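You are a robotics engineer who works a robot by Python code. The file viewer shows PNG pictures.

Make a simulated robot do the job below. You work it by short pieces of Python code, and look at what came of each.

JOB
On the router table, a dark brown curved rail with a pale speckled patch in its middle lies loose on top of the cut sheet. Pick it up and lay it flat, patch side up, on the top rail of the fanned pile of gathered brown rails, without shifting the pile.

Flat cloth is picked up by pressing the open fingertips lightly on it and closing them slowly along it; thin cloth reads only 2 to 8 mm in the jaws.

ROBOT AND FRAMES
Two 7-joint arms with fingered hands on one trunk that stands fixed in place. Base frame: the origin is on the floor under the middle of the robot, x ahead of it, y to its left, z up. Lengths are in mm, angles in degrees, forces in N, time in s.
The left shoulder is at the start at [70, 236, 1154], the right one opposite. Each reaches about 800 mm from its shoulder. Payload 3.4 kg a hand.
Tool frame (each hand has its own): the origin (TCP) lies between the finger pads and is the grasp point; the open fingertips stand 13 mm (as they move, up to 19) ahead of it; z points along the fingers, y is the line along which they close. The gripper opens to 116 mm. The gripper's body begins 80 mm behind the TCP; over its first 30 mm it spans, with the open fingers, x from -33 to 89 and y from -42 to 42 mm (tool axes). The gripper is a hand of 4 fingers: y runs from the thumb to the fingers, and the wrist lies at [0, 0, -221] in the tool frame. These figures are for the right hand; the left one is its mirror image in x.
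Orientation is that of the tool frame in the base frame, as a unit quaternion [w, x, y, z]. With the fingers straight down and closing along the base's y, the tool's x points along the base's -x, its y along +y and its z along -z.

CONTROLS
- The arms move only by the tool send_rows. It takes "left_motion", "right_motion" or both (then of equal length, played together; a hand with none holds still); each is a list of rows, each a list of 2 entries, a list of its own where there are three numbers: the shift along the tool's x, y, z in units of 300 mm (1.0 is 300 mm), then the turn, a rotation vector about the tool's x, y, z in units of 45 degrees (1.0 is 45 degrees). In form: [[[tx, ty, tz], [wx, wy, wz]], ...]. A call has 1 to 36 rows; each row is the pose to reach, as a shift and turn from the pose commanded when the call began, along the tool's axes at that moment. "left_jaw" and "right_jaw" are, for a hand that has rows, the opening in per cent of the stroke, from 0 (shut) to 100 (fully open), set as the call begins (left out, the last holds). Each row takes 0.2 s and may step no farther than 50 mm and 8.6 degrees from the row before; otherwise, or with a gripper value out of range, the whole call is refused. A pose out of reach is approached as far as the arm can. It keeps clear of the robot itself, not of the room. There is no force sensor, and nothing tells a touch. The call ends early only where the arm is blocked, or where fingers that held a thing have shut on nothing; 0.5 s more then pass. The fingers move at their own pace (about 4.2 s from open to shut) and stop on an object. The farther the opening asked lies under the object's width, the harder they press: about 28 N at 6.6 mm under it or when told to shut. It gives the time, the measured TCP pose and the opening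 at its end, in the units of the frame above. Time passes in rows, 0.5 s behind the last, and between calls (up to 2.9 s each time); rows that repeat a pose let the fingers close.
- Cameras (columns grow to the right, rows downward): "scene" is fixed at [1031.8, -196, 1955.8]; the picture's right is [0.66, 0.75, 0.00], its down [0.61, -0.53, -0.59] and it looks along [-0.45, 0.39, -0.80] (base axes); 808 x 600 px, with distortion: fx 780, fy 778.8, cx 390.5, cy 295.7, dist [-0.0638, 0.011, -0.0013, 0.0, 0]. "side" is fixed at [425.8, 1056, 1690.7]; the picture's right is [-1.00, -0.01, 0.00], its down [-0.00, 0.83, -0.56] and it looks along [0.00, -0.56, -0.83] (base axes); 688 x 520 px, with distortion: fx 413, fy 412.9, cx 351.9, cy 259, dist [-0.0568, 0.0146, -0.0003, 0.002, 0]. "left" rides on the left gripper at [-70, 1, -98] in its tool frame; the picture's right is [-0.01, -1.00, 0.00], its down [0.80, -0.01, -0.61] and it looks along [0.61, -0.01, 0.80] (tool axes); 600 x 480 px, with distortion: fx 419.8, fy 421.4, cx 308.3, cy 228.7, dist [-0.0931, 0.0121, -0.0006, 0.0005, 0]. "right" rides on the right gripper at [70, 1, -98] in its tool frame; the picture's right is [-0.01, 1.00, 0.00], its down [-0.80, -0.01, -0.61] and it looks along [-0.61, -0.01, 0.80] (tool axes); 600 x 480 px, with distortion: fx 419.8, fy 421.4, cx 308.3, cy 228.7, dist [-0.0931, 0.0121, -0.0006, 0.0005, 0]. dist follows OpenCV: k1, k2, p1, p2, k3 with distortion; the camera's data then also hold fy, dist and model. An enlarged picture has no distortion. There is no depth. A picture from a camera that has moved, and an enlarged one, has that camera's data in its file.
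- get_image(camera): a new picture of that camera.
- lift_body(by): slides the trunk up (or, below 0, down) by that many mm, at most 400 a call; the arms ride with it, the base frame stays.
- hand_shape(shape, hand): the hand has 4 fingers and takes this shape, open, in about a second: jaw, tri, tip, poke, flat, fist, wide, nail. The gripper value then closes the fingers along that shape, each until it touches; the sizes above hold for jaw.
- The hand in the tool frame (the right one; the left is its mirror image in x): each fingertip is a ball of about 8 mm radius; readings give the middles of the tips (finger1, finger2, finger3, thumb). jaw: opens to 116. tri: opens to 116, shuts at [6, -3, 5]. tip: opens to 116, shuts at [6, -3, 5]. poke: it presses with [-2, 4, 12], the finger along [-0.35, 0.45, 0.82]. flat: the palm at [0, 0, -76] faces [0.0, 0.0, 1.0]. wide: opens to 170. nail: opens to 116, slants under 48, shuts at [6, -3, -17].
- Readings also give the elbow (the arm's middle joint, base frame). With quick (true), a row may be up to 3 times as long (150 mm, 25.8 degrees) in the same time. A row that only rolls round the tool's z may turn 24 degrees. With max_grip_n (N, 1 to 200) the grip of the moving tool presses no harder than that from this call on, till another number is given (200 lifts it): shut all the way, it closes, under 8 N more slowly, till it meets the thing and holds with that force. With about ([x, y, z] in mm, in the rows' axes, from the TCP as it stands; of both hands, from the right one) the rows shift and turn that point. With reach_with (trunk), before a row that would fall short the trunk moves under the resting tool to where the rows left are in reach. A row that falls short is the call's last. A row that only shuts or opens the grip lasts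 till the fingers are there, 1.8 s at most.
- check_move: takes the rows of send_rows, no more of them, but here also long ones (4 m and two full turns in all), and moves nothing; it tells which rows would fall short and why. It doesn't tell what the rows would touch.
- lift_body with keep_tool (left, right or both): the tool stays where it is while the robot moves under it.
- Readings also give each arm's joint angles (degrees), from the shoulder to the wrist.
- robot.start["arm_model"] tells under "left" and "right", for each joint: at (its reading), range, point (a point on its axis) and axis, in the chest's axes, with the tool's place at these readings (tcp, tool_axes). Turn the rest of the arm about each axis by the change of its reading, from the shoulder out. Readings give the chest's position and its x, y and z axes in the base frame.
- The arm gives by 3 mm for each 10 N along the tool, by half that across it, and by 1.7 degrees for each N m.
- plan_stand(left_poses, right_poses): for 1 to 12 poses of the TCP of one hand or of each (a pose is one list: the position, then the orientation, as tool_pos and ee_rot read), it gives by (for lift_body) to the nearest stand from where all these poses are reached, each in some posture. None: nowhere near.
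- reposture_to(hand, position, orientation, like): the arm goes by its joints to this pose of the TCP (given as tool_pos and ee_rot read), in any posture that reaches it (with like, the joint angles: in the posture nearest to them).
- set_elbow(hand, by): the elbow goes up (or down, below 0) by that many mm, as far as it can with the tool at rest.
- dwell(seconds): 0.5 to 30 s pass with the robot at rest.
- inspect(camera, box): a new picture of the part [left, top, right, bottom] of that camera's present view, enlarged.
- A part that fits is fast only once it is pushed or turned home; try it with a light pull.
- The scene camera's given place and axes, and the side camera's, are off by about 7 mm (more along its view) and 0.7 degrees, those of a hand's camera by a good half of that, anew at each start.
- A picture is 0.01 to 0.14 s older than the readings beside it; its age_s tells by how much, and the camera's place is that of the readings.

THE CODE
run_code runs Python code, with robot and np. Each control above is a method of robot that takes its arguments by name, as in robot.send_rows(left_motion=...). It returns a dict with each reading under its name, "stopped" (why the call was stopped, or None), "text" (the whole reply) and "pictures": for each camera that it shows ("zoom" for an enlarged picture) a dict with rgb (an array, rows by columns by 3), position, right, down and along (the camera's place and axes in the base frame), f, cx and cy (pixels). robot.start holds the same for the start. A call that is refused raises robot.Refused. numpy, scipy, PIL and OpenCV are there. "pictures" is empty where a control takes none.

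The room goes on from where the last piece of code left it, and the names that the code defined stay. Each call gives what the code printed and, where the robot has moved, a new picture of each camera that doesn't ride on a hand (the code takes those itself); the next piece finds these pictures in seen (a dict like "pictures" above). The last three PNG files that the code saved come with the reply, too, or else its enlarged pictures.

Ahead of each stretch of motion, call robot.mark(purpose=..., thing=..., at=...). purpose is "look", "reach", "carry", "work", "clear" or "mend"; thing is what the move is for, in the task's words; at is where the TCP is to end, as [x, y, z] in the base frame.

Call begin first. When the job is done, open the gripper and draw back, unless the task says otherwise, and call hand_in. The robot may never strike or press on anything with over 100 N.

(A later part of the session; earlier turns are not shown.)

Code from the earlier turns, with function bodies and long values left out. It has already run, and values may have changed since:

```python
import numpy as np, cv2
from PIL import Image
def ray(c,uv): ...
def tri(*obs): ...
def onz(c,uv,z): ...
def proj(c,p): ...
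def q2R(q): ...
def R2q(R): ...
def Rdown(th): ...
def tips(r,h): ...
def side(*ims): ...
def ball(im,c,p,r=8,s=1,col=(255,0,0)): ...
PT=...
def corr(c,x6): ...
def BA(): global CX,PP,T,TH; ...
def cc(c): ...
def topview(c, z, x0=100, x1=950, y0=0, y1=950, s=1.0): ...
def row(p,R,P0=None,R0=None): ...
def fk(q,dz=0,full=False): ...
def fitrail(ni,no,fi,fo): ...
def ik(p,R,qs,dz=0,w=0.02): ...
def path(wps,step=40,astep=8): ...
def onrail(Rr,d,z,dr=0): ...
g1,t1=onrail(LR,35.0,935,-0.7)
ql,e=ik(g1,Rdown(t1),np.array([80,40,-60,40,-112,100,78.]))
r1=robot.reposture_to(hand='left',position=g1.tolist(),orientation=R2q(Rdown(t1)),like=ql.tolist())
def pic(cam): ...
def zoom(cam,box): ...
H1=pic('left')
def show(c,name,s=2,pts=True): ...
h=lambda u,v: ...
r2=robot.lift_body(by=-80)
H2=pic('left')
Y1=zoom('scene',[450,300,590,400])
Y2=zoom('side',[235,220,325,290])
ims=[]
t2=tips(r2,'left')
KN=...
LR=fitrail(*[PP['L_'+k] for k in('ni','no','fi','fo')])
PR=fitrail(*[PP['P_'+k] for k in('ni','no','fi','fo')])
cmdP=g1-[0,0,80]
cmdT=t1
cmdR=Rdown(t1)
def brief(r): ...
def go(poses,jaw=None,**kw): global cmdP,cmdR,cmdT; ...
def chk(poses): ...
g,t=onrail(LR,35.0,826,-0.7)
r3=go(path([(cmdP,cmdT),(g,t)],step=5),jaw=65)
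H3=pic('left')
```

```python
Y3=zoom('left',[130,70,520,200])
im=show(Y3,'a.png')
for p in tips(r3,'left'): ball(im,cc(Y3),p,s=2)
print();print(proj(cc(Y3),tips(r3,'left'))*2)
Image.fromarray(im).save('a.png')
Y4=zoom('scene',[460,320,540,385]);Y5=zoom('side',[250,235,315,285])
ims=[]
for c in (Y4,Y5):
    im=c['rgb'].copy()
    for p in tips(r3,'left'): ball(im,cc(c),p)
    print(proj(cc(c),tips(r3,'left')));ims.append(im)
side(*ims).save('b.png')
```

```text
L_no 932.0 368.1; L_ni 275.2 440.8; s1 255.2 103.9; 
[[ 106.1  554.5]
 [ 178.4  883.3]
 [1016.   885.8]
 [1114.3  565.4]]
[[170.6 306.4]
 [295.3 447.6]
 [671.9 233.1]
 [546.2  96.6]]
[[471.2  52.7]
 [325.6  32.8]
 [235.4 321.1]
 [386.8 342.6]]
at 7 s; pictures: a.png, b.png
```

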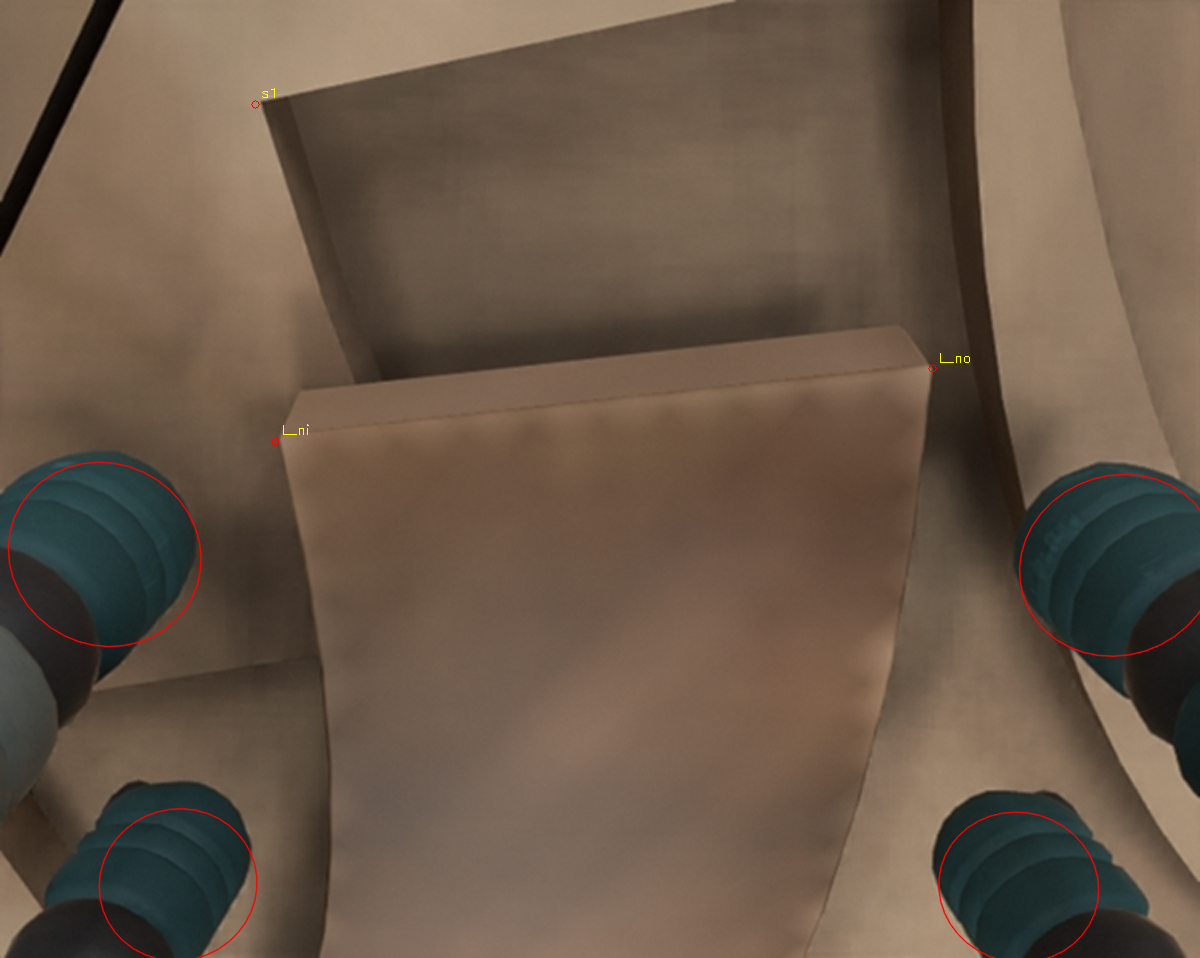

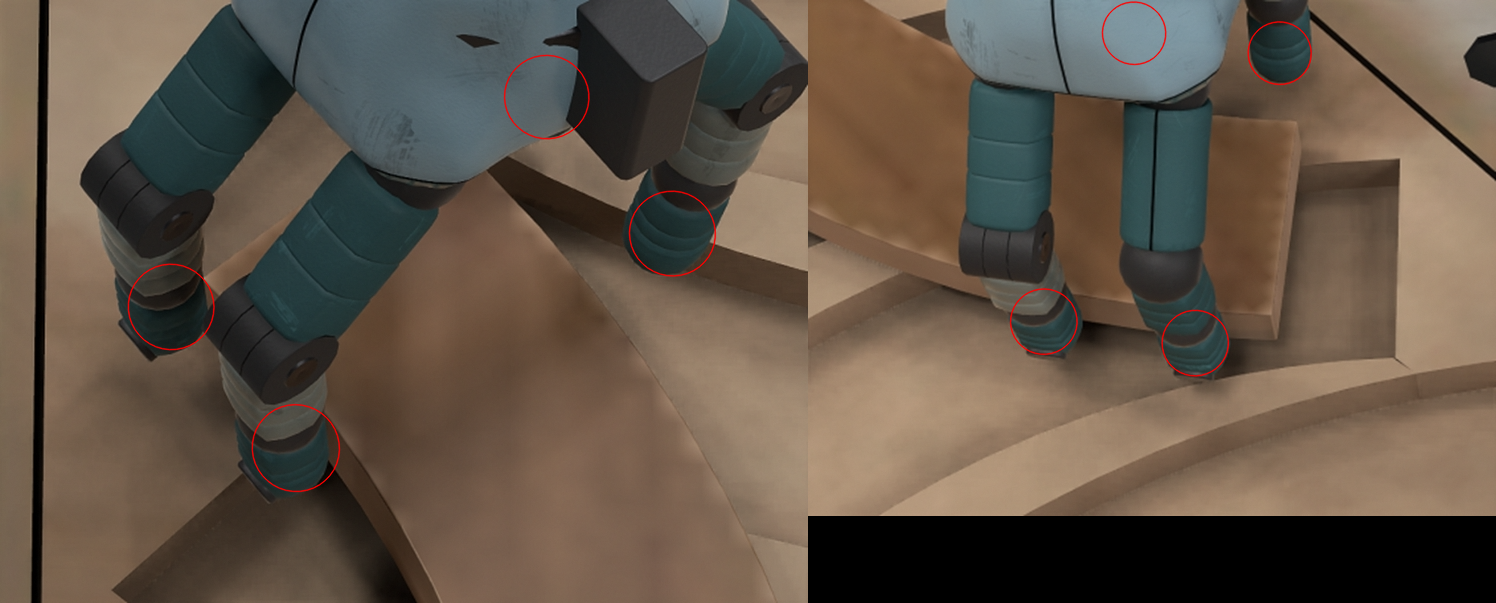

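```python
for n,uv in (('L_no',(931,365)),('L_ni',(280,435)),('s1',(262,102))): PT[n][1].append((Y3,h(*uv),2.5))
import io,contextlib
with contextlib.redirect_stdout(io.StringIO()): BA()
print(T,TH)
gz=T+13.0
r4=go([(np.r_[g[:2],z],t) for z in (820,816,813.5,gz)])
r5=go([(cmdP,cmdT)],jaw=40)
H4=pic('left');show(H4,'a.png')
side(zoom('scene',[460,320,540,390])['rgb'],zoom('side',[250,235,315,285])['rgb']).save('b.png')
```

```text
798.9793230841359 11.842855631860598
stopped None | t 8.1 | pos [597.1, 438.0, 812.5] cmd [597.1 438.  812. ] | yaw 261.51 z-axis [-0.22, 0.13] | w 74.5
 tips [[-19.0, 46.1, 4.6], [19.0, 44.1, 3.5], [19.1, -45.0, 4.5], [-18.4, -45.2, 5.5]] 
 base [[571.5, 395.2, 807.9], [609.4, 391.6, 808.8], [622.6, 479.7, 808.0], [585.6, 485.4, 807.2]] 
 q [75.7, 39.8, -62.1, 39.5, -111.4, 93.0, 78.1] chest [3.3, 0.7, 1072.3]
stopped None | t 9.2 | pos [597.0, 437.7, 812.3] cmd [597.1 438.  812. ] | yaw 261.63 z-axis [-0.25, -0.21] | w 52.9
 tips [[-19.1, 35.0, 4.2], [19.1, 34.9, 3.9], [18.8, -33.6, 4.2], [-18.4, -33.8, 3.6]] 
 base [[573.0, 405.8, 808.3], [610.8, 400.4, 808.5], [620.5, 468.2, 807.9], [583.7, 473.8, 808.6]] 
 q [75.8, 39.6, -62.0, 39.0, -111.2, 93.1, 77.8] chest [3.3, 0.5, 1072.2]
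L_no 888.0 224.7; L_ni 413.7 272.8; s1 404.6 37.0; s2 168.2 466.5; s3 51.4 697.9;
at 9 s; pictures: scene, side, a.png, b.png
```

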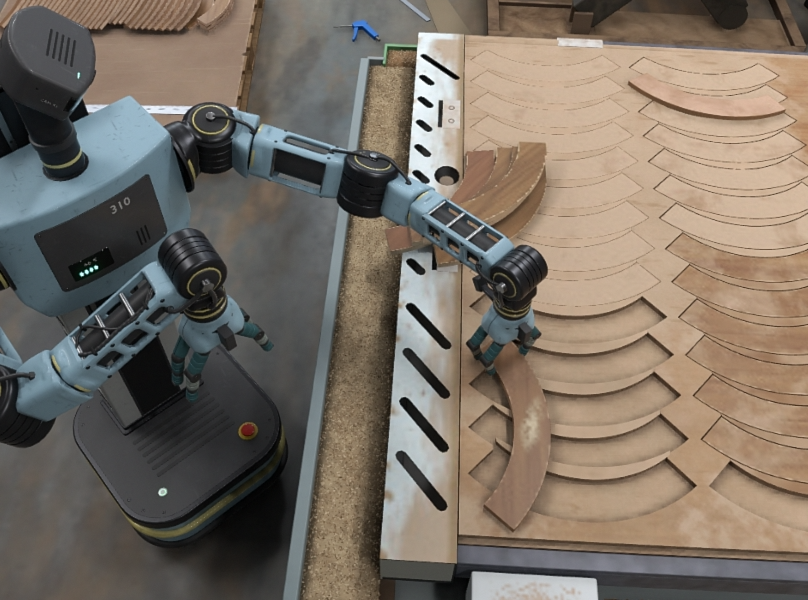

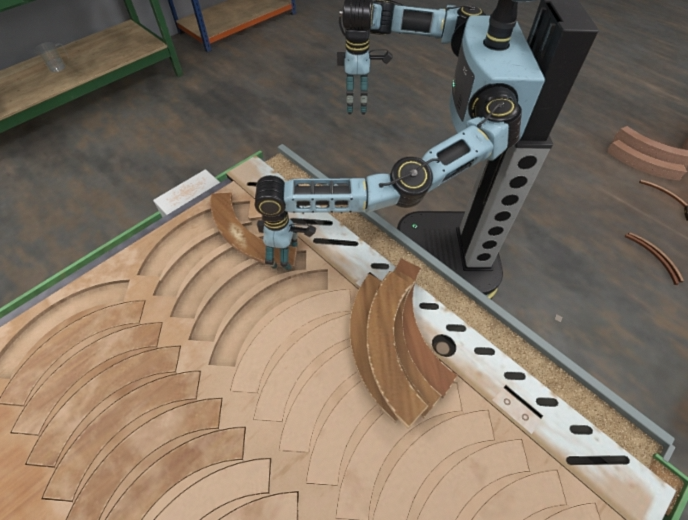

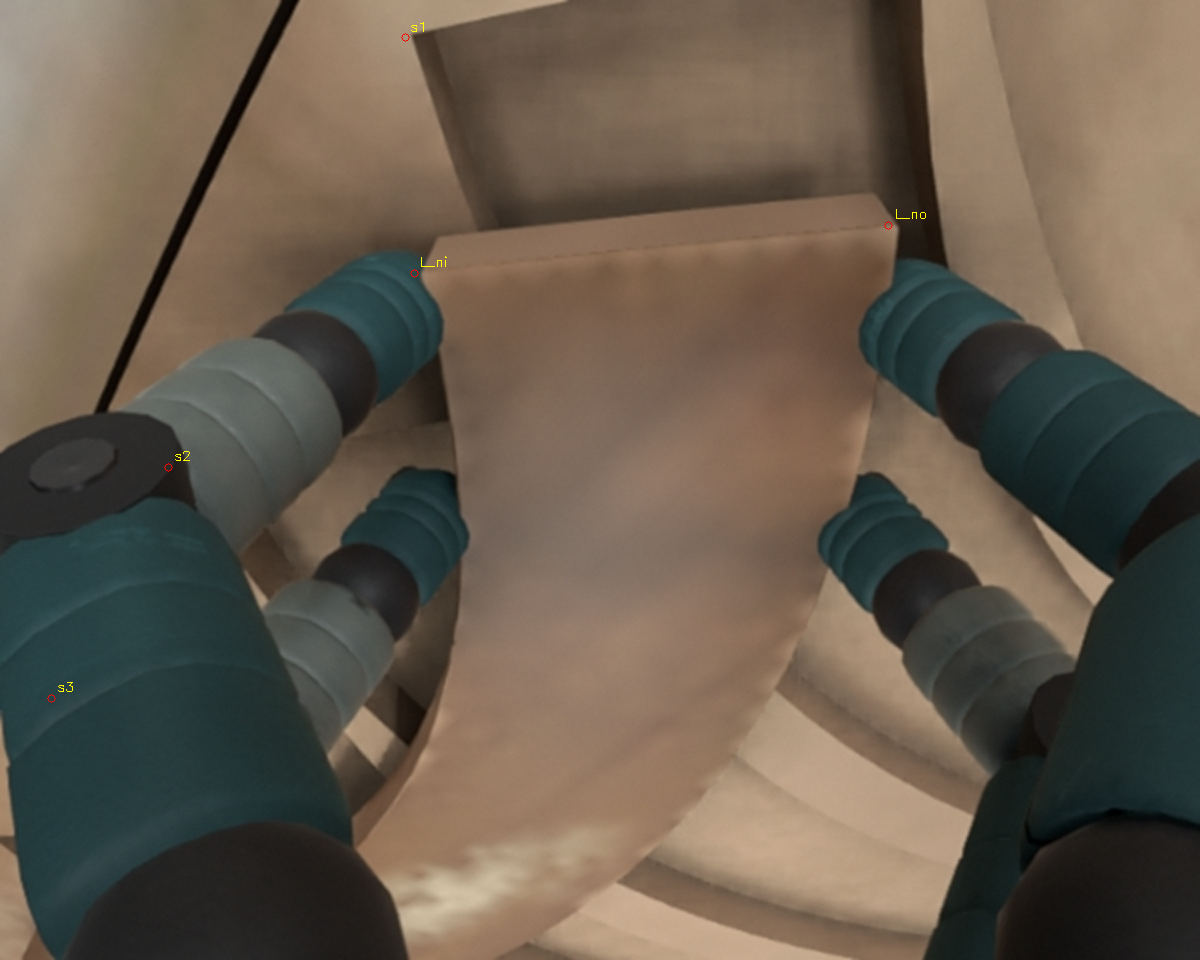

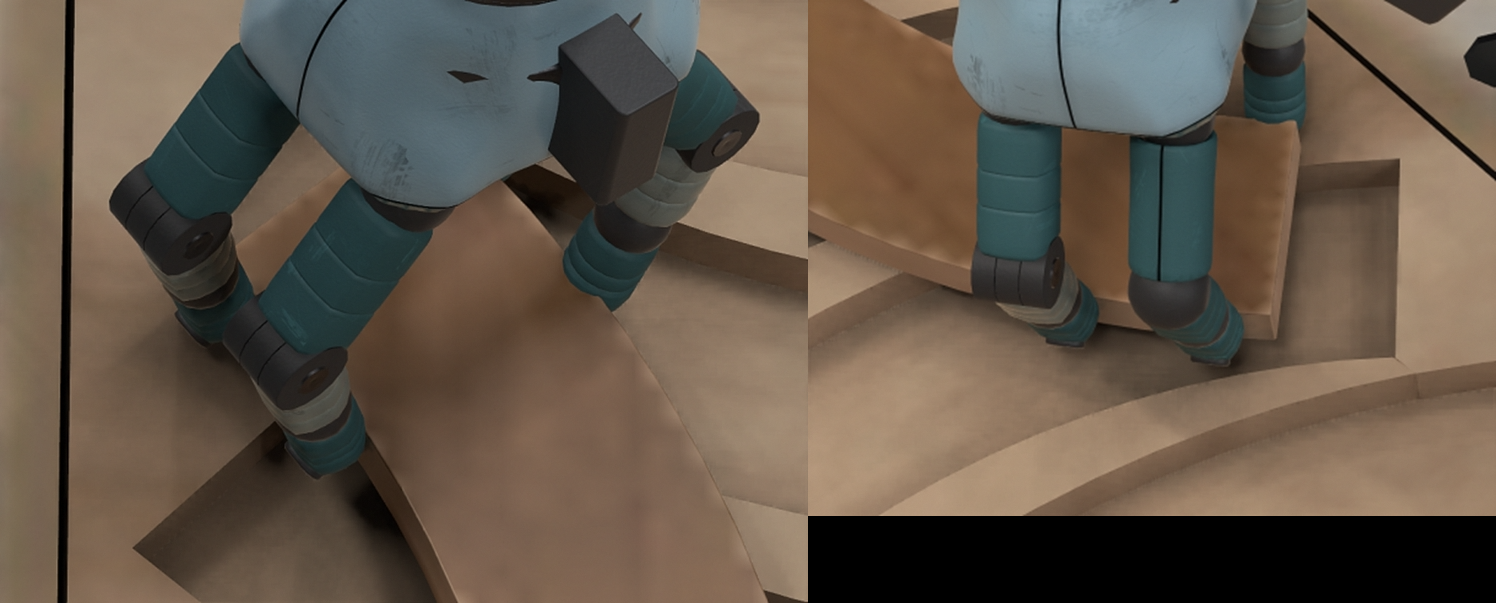

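```python
p0=cmdP.copy();D=np.array([-125,-10,0.])
ss=[.015,.07,.17,.31,.47,.63,.78,.89,.96,.995,1];zz=[2,4,4,4,4,4,4,4,3,1.5,.2]
poses=[(p0+D*s+[0,0,z],cmdT) for s,z in zip(ss,zz)]
robot.mark(purpose='work',thing='loose dark brown curved rail (pull it closer so that its middle is in reach)',at=(p0+D).tolist())
r6=go(poses)
H5=pic('left');show(H5,'a.png',pts=False)
Y6=zoom('scene',[400,270,560,500]);Y7=zoom('side',[235,175,375,285])
side(Y6['rgb'],Y7['rgb']).save('b.png')
```

```text
stopped None | t 12.4 | pos [470.3, 428.2, 812.2] cmd [472.1 428.  812.2] | yaw 261.74 z-axis [-0.01, -0.11] | w 52.6
 tips [[-19.1, 35.0, 4.2], [19.1, 34.9, 3.9], [18.8, -33.6, 4.2], [-18.4, -33.8, 3.6]] 
 base [[446.4, 396.3, 808.1], [484.2, 390.9, 808.4], [493.7, 458.7, 807.9], [456.9, 464.3, 808.5]] 
 q [58.0, 71.7, -57.3, 91.7, -99.6, 92.2, 98.7] chest [3.9, 1.4, 1072.6]
at 12 s; pictures: scene, side, a.png, b.png
```

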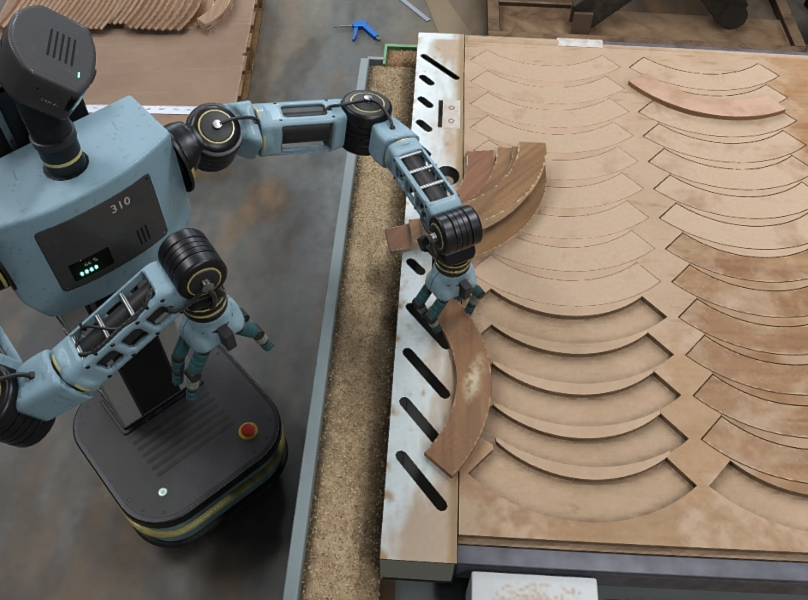

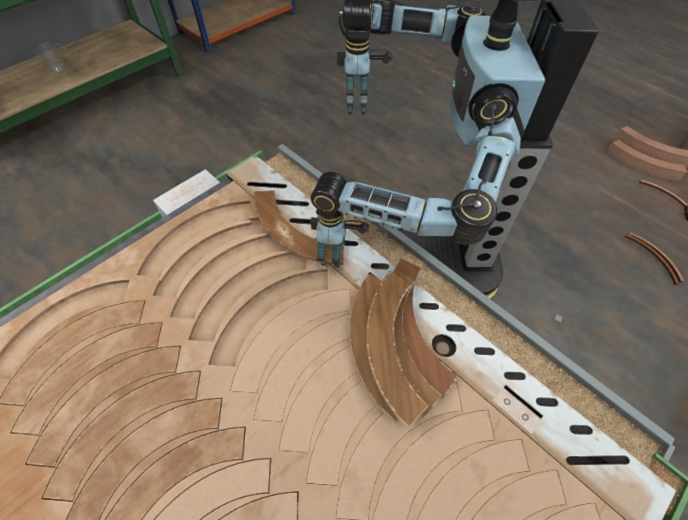

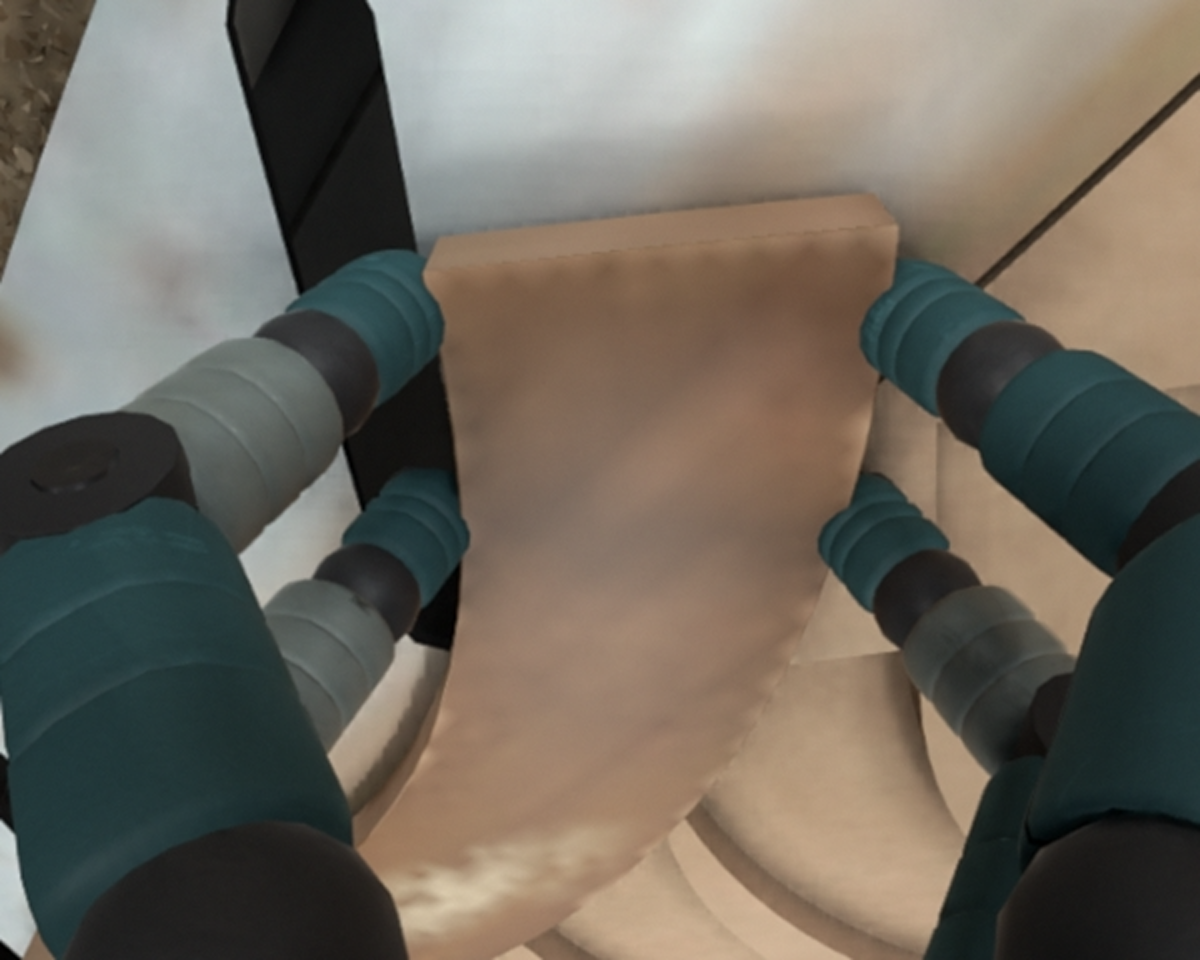

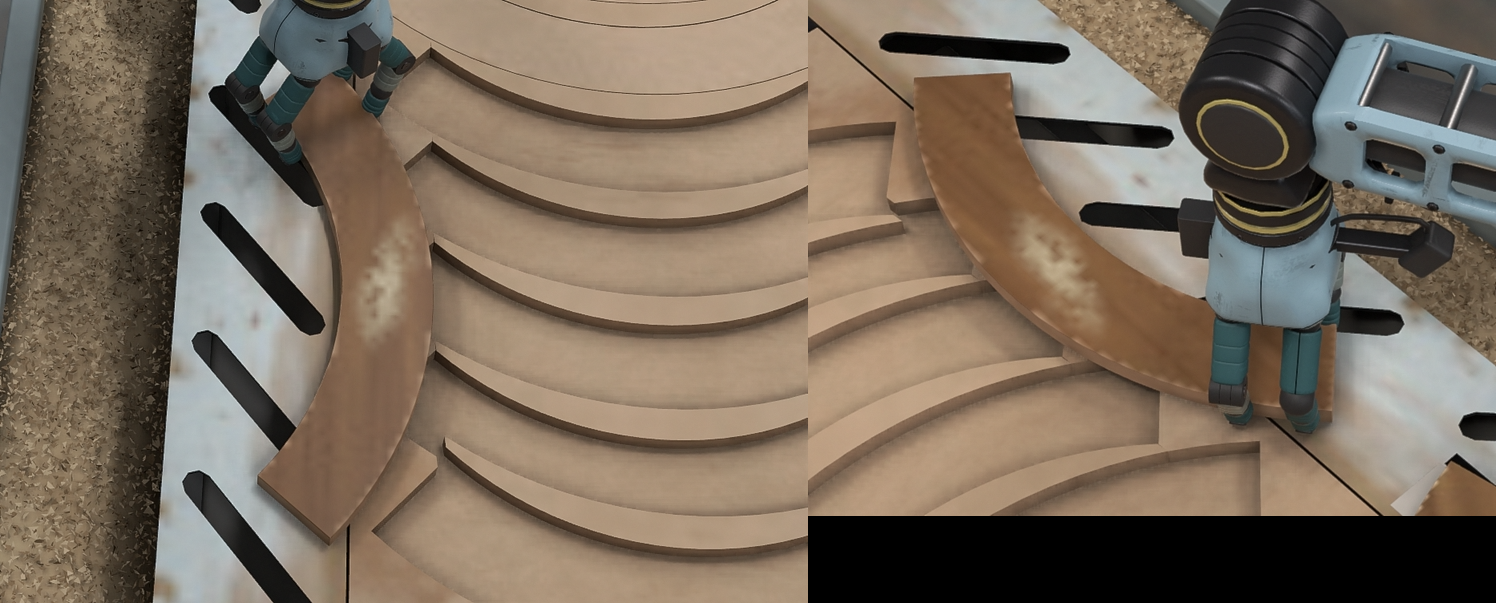

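```python
zt=T+TH
print(tri((cc(Y6),(257,478)),(cc(Y7),(202,72))),tri((cc(Y6),(331,540)),(cc(Y7),(107,77))))
fi=(onz(cc(Y6),(257,478),zt)+onz(cc(Y7),(202,72),zt))/2;fo=(onz(cc(Y6),(331,540),zt)+onz(cc(Y7),(107,77),zt))/2
ni=onz(cc(H5),h(423,271),zt);no=onz(cc(H5),h(897,224),zt);print(ni,no,fi,fo)
L2=fitrail(ni,no,fi,fo);print(L2)
# check the arc against the picture
def outline(Rr,z,n=25):
    a=np.radians(Rr['ang']+np.linspace(-1,1,n)*Rr['half']);u=np.c_[np.cos(a),np.sin(a)]
    xy=np.r_[Rr['C']+u*(Rr['rm']-Rr['w']/2),(Rr['C']+u*(Rr['rm']+Rr['w']/2))[::-1]];return np.c_[xy,np.full(len(xy),z)]
def draw(im,c,pts,s=1,col=(255,0,0)):
    k=cc(c);ok=((pts-k['position'])@k['along'])>0.6*np.linalg.norm(pts-k['position'],axis=1)
    uv=np.round(((proj(k,pts)+.5)*s-.5)*16)
    for i in range(len(pts)):
        j=(i+1)%len(pts)
        if ok[i] and ok[j]: cv2.line(im,tuple(int(a) for a in uv[i]),tuple(int(a) for a in uv[j]),col,1,cv2.LINE_AA,4)
poses=[(cmdP+[0,0,6],cmdT)]+[onrail(L2,d,z,-0.7) for d,z in ((32.5,826),(27,830),(20,831),(13,831),(6.5,830),(2,827),(0,823))]
chk(poses)
gm,tm=onrail(L2,0,gz,-0.7)
robot.mark(purpose='reach',thing='middle of the loose dark brown curved rail',at=gm.tolist())
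r7=go([(cmdP,cmdT)],jaw=65)
r8=go(poses)
H6=pic('left');im=show(H6,'a.png',pts=False);draw(im,H6,outline(L2,zt),2);Image.fromarray(im).save('a.png')
Y8=zoom('scene',[400,270,560,500]);im=Y8['rgb'].copy();draw(im,Y8,outline(L2,zt));Image.fromarray(im).save('b.png')
```

```text
(array([648.6, 206. , 810.2]), [0.3, 0.3]) (array([707.6, 211.6, 810.7]), [0.8, 0.8])
[441.1 402.9 810.8] [442.8 462.5 810.8] [648.6 206.2 810.8] [707.6 211.6 810.8]
{'C': array([434. , 187.8]), 'ang': np.float64(46.534818404154564), 'half': np.float64(41.600547612712745), 'rm': np.float64(245.03576483164264), 'w': np.float64(59.44462634570506), 'mid': array([602.5, 365.7])}
every row is in reach
left fingertips at the last pose, as now bent (base frame): [[564.0, 353.0, 819.0], [592.0, 327.0, 819.0], [639.0, 377.0, 819.0], [612.0, 403.0, 819.0]]
stopped None | t 14.1 | pos [470.7, 428.4, 811.8] cmd [472.1 428.  812.2] | yaw 261.62 z-axis [-0.1, 0.24] | w 75.1
 tips [[-18.9, 46.1, 4.1], [18.9, 44.9, 4.0], [19.3, -45.9, 3.9], [-19.1, -45.9, 4.1]] 
 base [[445.3, 385.6, 807.6], [482.9, 381.2, 807.6], [496.5, 471.0, 808.0], [458.5, 476.6, 807.9]] 
 q [58.1, 71.6, -57.3, 91.6, -99.8, 92.3, 98.7] chest [4.1, 1.5, 1072.5]
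stopped None | t 16.1 | pos [603.8, 364.8, 821.7] cmd [602.1 365.2 823. ] | yaw 226.57 z-axis [-0.26, -0.02] | w 74.3
 tips [[-18.9, 46.1, 4.1], [18.3, 46.0, 5.7], [19.3, -45.9, 3.9], [-20.1, -46.9, 3.7]] 
 base [[558.4, 344.3, 817.8], [585.4, 318.8, 816.1], [649.4, 384.9, 817.6], [621.4, 412.7, 817.9]] 
 q [75.0, 37.9, -62.8, 50.7, -110.6, 95.9, 55.5] chest [3.5, 2.0, 1073.6]
at 16 s; pictures: scene, side, a.png, b.png
```

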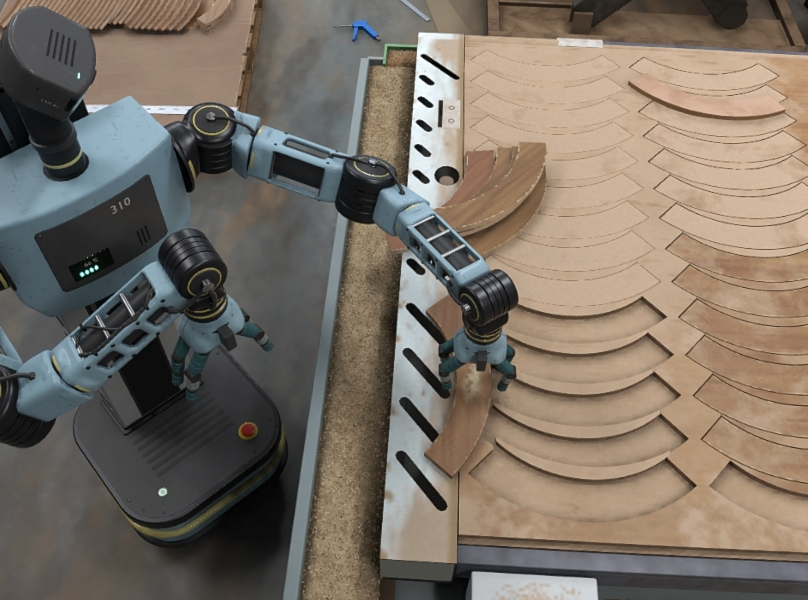

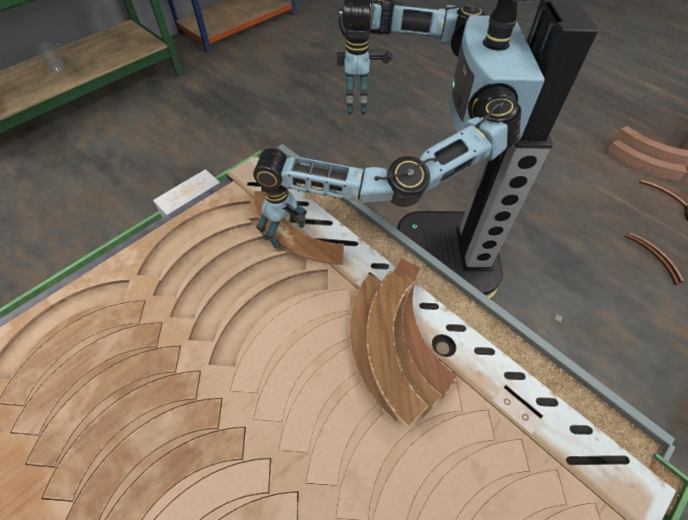

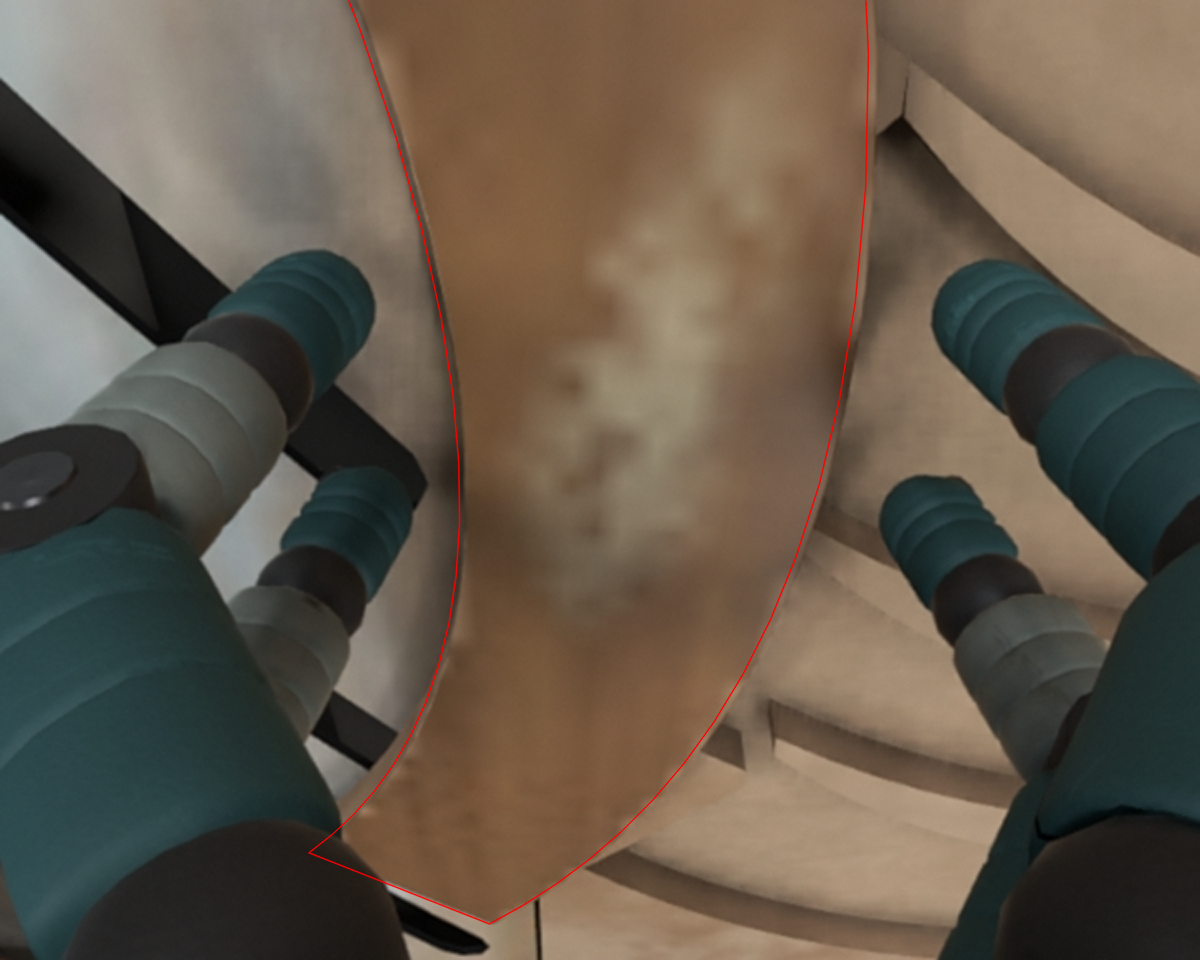

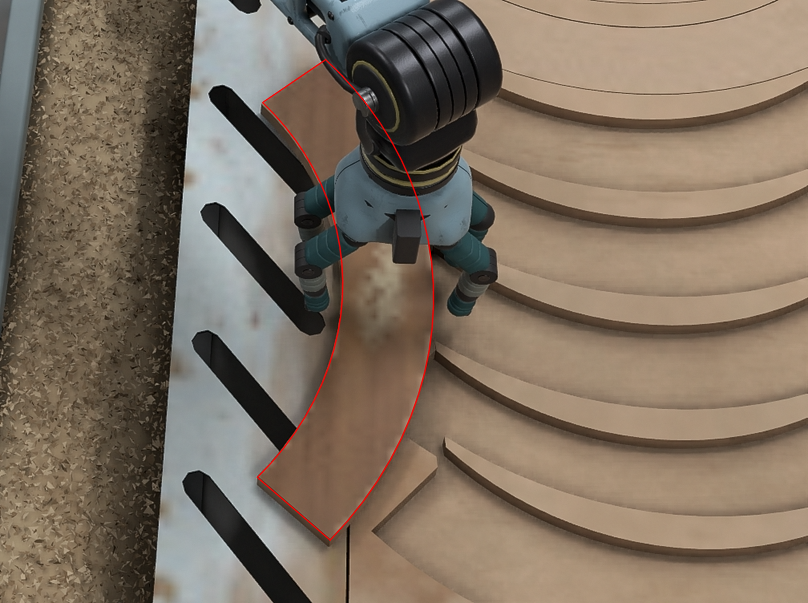

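```python
r9=go([(np.r_[gm[:2],z],tm) for z in (817.5,814,gz+.3)])
r10=go([(cmdP,cmdT)],jaw=40)
H7=pic('left');im=show(H7,'a.png',pts=False);draw(im,H7,outline(L2,zt),2);Image.fromarray(im).save('a.png')
pm,tp=onrail(PR,0,gz+4*TH,-0.7);print(pm,tp)
def smooth(s): s=np.clip(s,0,1);return s*s*(3-2*s)
a=cmdP.copy();carry=[(a+[0,0,z],cmdT) for z in (5,16,34)]
N=13
for k in range(1,N+1):
    s=smooth(k/N);z=np.interp(k,[0,1,2,3,4,10,12,13],[846,868,886,897,900,900,893,887])
    carry.append((np.r_[a[:2]+(pm[:2]-a[:2])*s,z],cmdT+(tp-cmdT)*s))
print([round(float(np.linalg.norm(q[0]-p[0])),1) for p,q in zip(carry[:-1],carry[1:])])
chk(carry+[(pm,tp),(pm+[0,0,80],tp)])
```

```text
stopped None | t 17.0 | pos [603.0, 364.0, 812.5] cmd [602.1 365.2 812.3] | yaw 226.57 z-axis [-0.11, 0.04] | w 73.9
 tips [[-18.9, 46.1, 4.1], [18.3, 46.0, 5.7], [19.3, -45.9, 3.9], [-20.1, -46.9, 3.7]] 
 base [[557.6, 343.5, 808.5], [584.7, 318.0, 806.8], [648.6, 384.1, 808.5], [620.6, 411.9, 808.8]] 
 q [73.8, 38.0, -63.0, 50.9, -110.6, 94.6, 55.7] chest [3.3, 2.0, 1073.7]
stopped None | t 18.5 | pos [602.4, 361.8, 812.2] cmd [602.1 365.2 812.3] | yaw 226.31 z-axis [-0.45, -0.19] | w 52.0
 tips [[-19.5, 38.8, 4.1], [19.0, 39.6, 4.1], [19.4, -30.1, 4.0], [-19.2, -31.3, 3.4]] 
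 base [[561.5, 347.2, 808.5], [588.8, 320.0, 808.3], [637.2, 370.2, 807.9], [610.1, 397.7, 808.6]] 
 q [74.0, 37.5, -63.0, 50.0, -110.4, 94.7, 55.2] chest [3.0, -0.1, 1073.2]
[357.3 691.9 859.4] 182.7180195205445
[11.0, 18.0, 22.8, 26.3, 31.2, 37.1, 42.6, 45.9, 47.0, 45.9, 42.6, 37.0, 29.4, 19.5, 9.1]
every row is in reach
left fingertips at the last pose, as now bent (base frame): [[318.0, 709.0, 935.0], [318.0, 671.0, 934.0], [388.0, 674.0, 935.0], [387.0, 712.0, 935.0]]
at 18 s; pictures: scene, side, a.png
```

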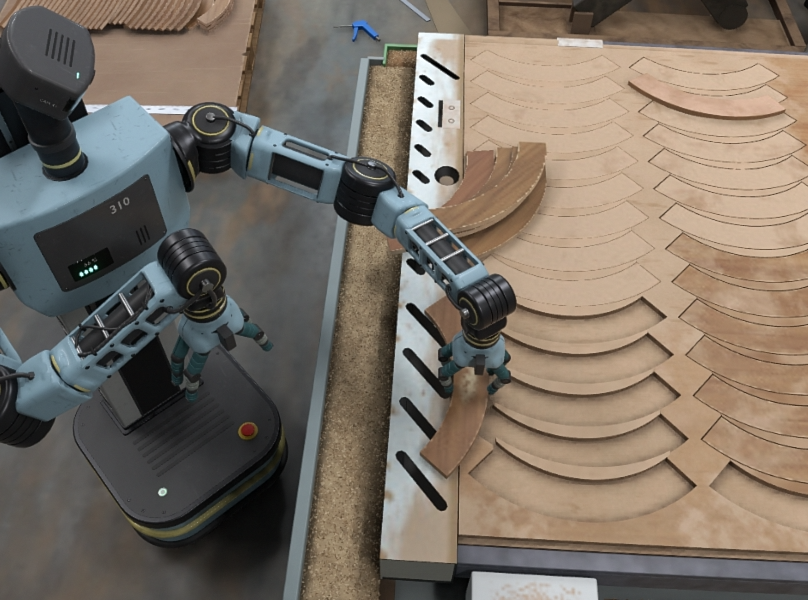

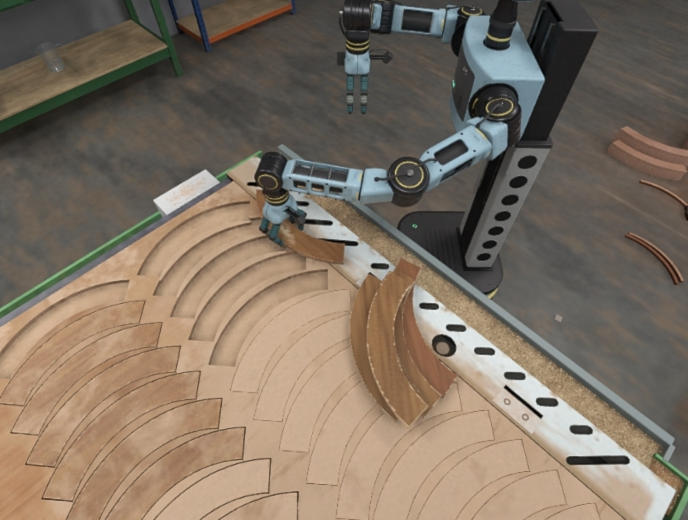

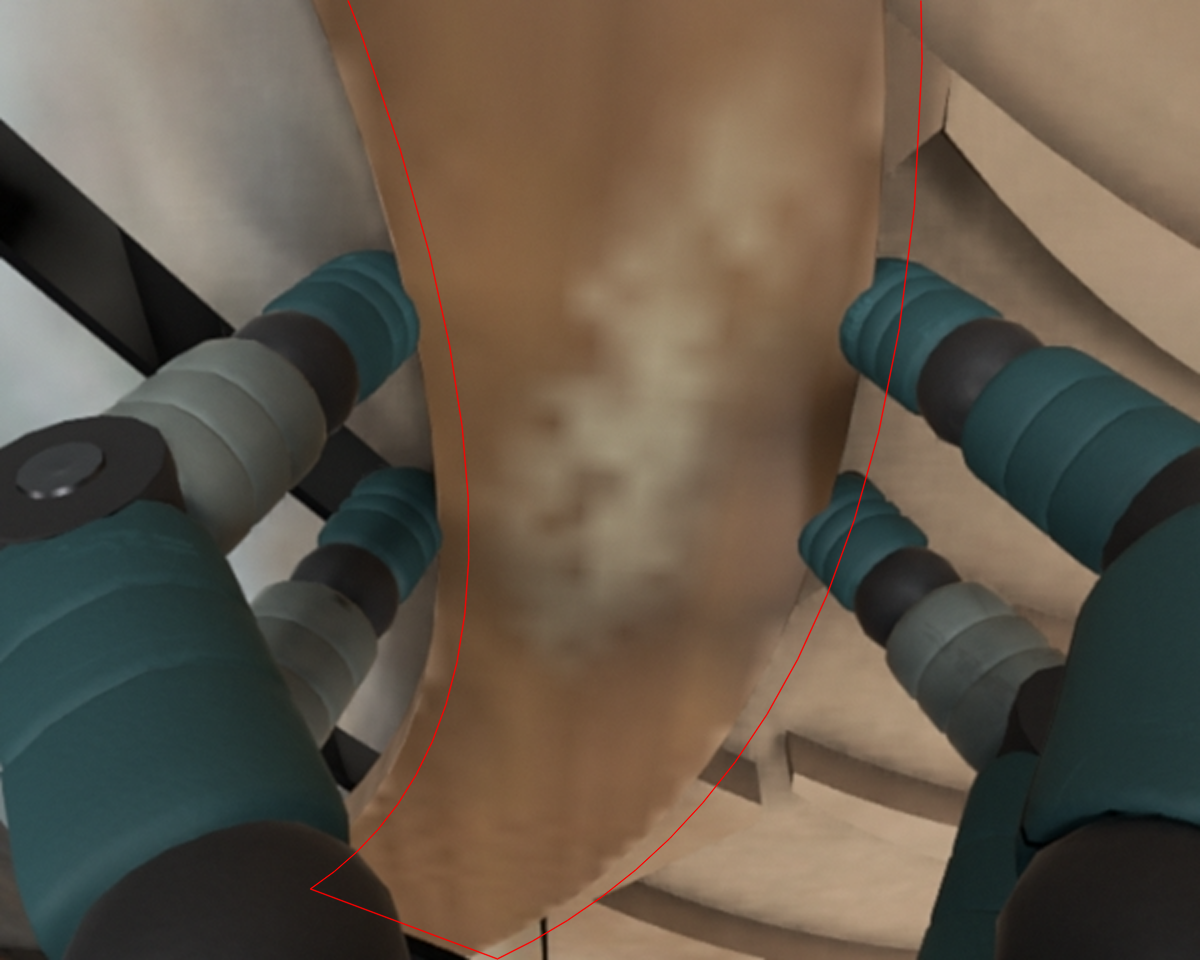

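```python
robot.mark(purpose='carry',thing='dark brown curved rail, onto the top rail of the fanned pile',at=pm.tolist())
r11=go(carry[:3])
H8=pic('left');show(H8,'a.png',pts=False)
Y9=zoom('scene',[400,260,560,490]);Y10=zoom('side',[230,170,370,280])
side(Y9['rgb'],Y10['rgb']).save('b.png')
```

```text
stopped stopped in row 3 (left hand): the held thing left the tool; the commanded pose is now the measured one | t 19.7 | pos [604.3, 364.6, 846.1] cmd [602.1 365.2 846.3] | yaw 226.67 z-axis [0.04, 0.11] | w 37.4
 tips [[-19.7, 21.3, 2.5], [19.0, 22.7, 2.7], [18.8, -22.2, 2.9], [-19.4, -25.9, 4.3]] 
 base [[575.4, 362.6, 843.6], [602.5, 335.1, 843.3], [633.2, 367.9, 843.2], [608.0, 396.8, 841.9]] 
 q [77.1, 38.3, -62.6, 51.7, -110.2, 98.4, 56.0] chest [4.6, 0.3, 1072.4]
at 20 s; pictures: scene, side, a.png, b.png
```

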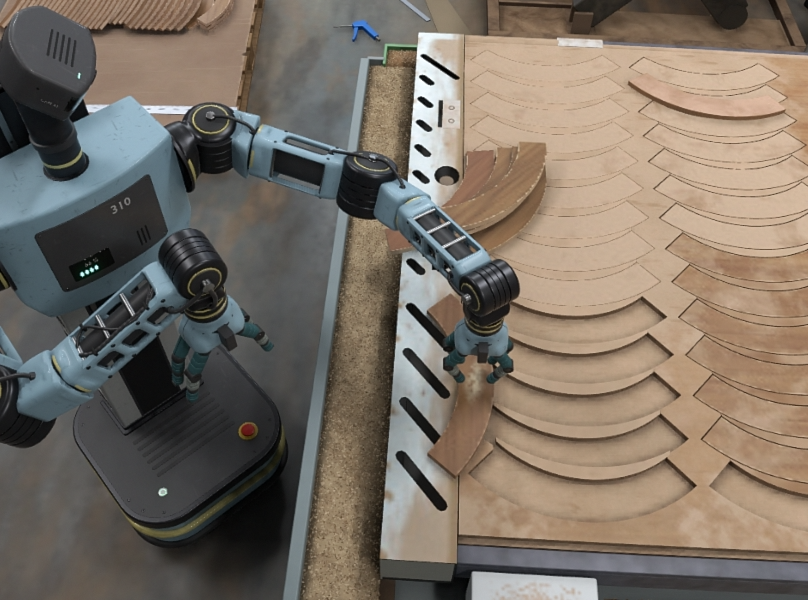

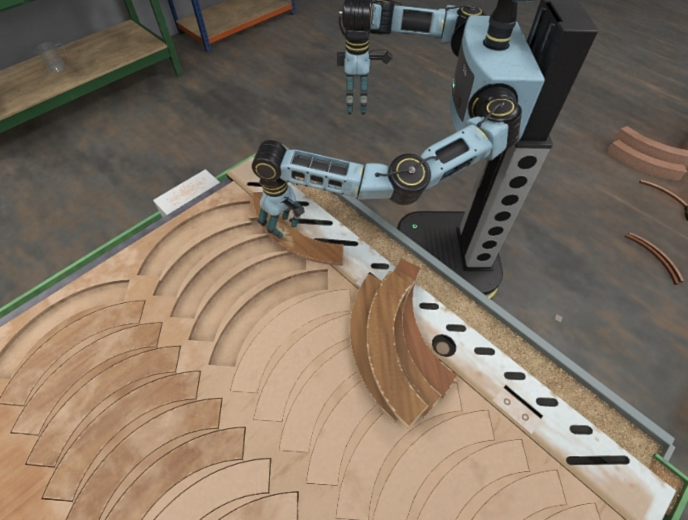

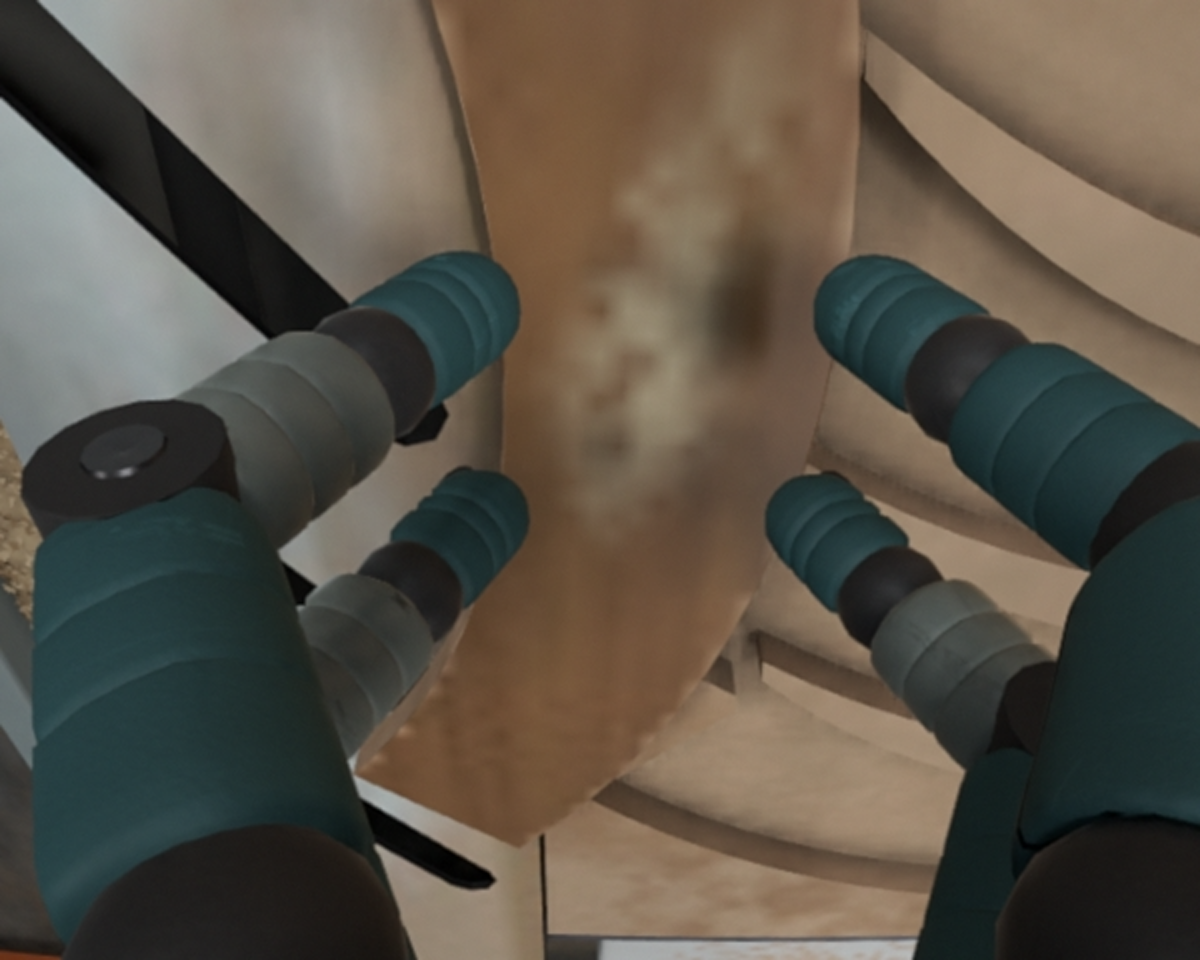

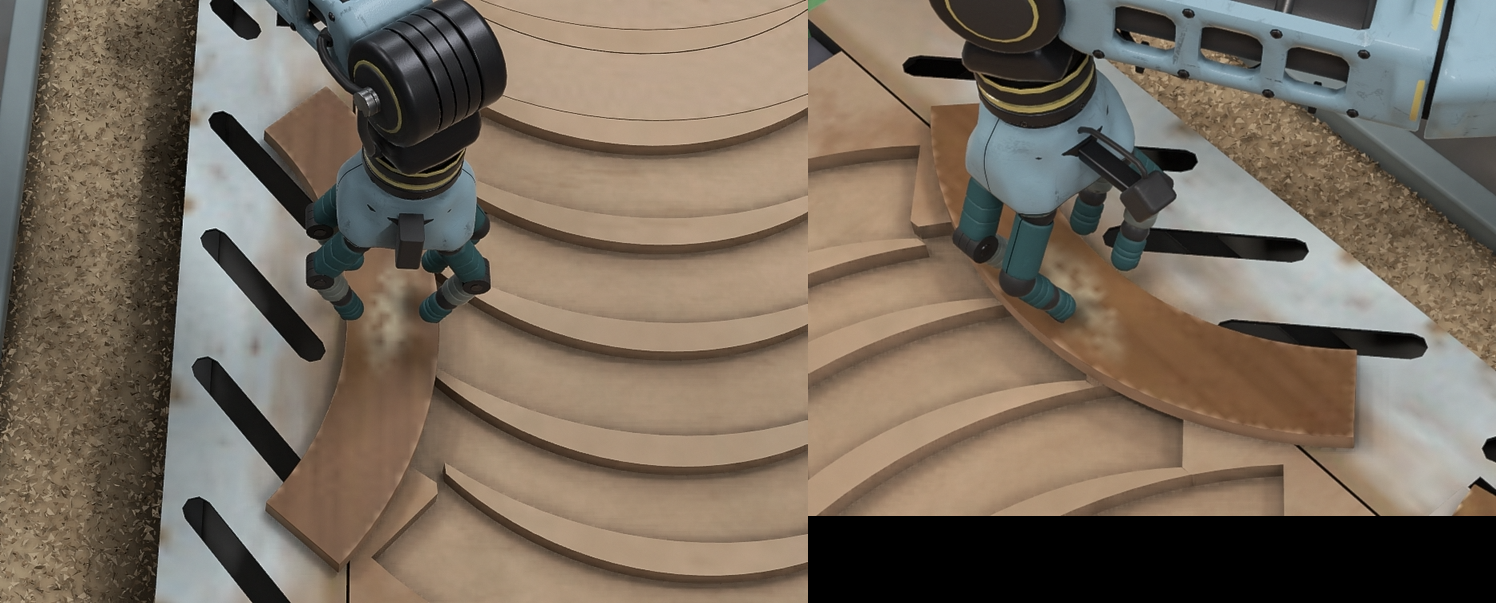

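```python
cmdP=np.array(r11['left_tool_pos']);cmdR=q2R(r11['left_ee_rot'])
print(r11['text'][:400])
for nm,c,pts in (('H6',H6,[(904,118),(771,701),(745,769)]),('H7',H7,[(945,130),(788,732),(761,805)]),('H8',H8,[(866,79),(757,632),(735,694)])):
    print(nm,[onz(cc(c),h(*p),T).round(1).tolist() for p in pts[:2]])
# rail edges in the tool frame at both grips
for nm,c,r,pts in (('H4',H4,r5,[(423,271),(450,410),(460,600),(897,226),(872,410),(805,630)]),('H7',H7,r10,[(385,220),(427,400),(435,600),(880,230),(852,415),(790,625)])):
    R=q2R(r['left_ee_rot']);print(nm,[((onz(cc(c),h(*p),zt)-r['left_tool_pos'])@R).round(1).tolist() for p in pts])
A=zoom('scene',[435,345,525,400]);B=zoom('side',[255,208,305,246])
side(A['rgb'],B['rgb']).save('a.png')
cr=lambda c,b:cv2.resize(c['rgb'][b[1]:b[3],b[0]:b[2]],None,fx=4,fy=4,interpolation=cv2.INTER_CUBIC)
Image.fromarray(np.vstack([cr(H4,[140,115,510,305]),cr(H7,[140,115,510,305])])).save('b.png')
```

```text
time_s: 19.7
left_tool_pos: [604.3, 364.6, 846.1]
left_ee_rot: [-0.001, 0.929, -0.369, 0.0]
left_width: 37.4
left_shape: jaw
left_fingertips: [[-19.7, 21.3, 2.5], [19.0, 22.7, 2.7], [18.8, -22.2, 2.9], [-19.4, -25.9, 4.3]]
left_joint angles: [77.1, 38.3, -62.6, 51.7, -110.2, 98.4, 56.0]
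left_elbow: [299.3, 386.7, 1033.1]
right_tool_pos: [411.6, 18.3, 999.2]
right_ee_rot: [0.0, -0.001, 1.0, -0.001]
H6 [[598.3, 418.1, 799.0], [690.5, 326.9, 799.0]]
H7 [[597.6, 417.2, 799.0], [688.2, 327.0, 799.0]]
H8 [[598.2, 416.2, 799.0], [692.3, 323.0, 799.0]]
H4 [[-26.1, 28.9, 1.7], [-5.0, 27.6, 1.6], [33.4, 30.2, 1.5], [-33.0, -29.8, 1.5], [-6.1, -31.8, 1.4], [39.8, -29.2, 1.2]]
H7 [[-32.7, 33.4, 1.7], [-6.7, 31.3, 1.6], [33.3, 34.9, 1.5], [-32.6, -26.9, 1.3], [-5.4, -28.3, 1.2], [38.1, -25.7, 1.1]]
at 20 s; pictures: a.png, b.png
```

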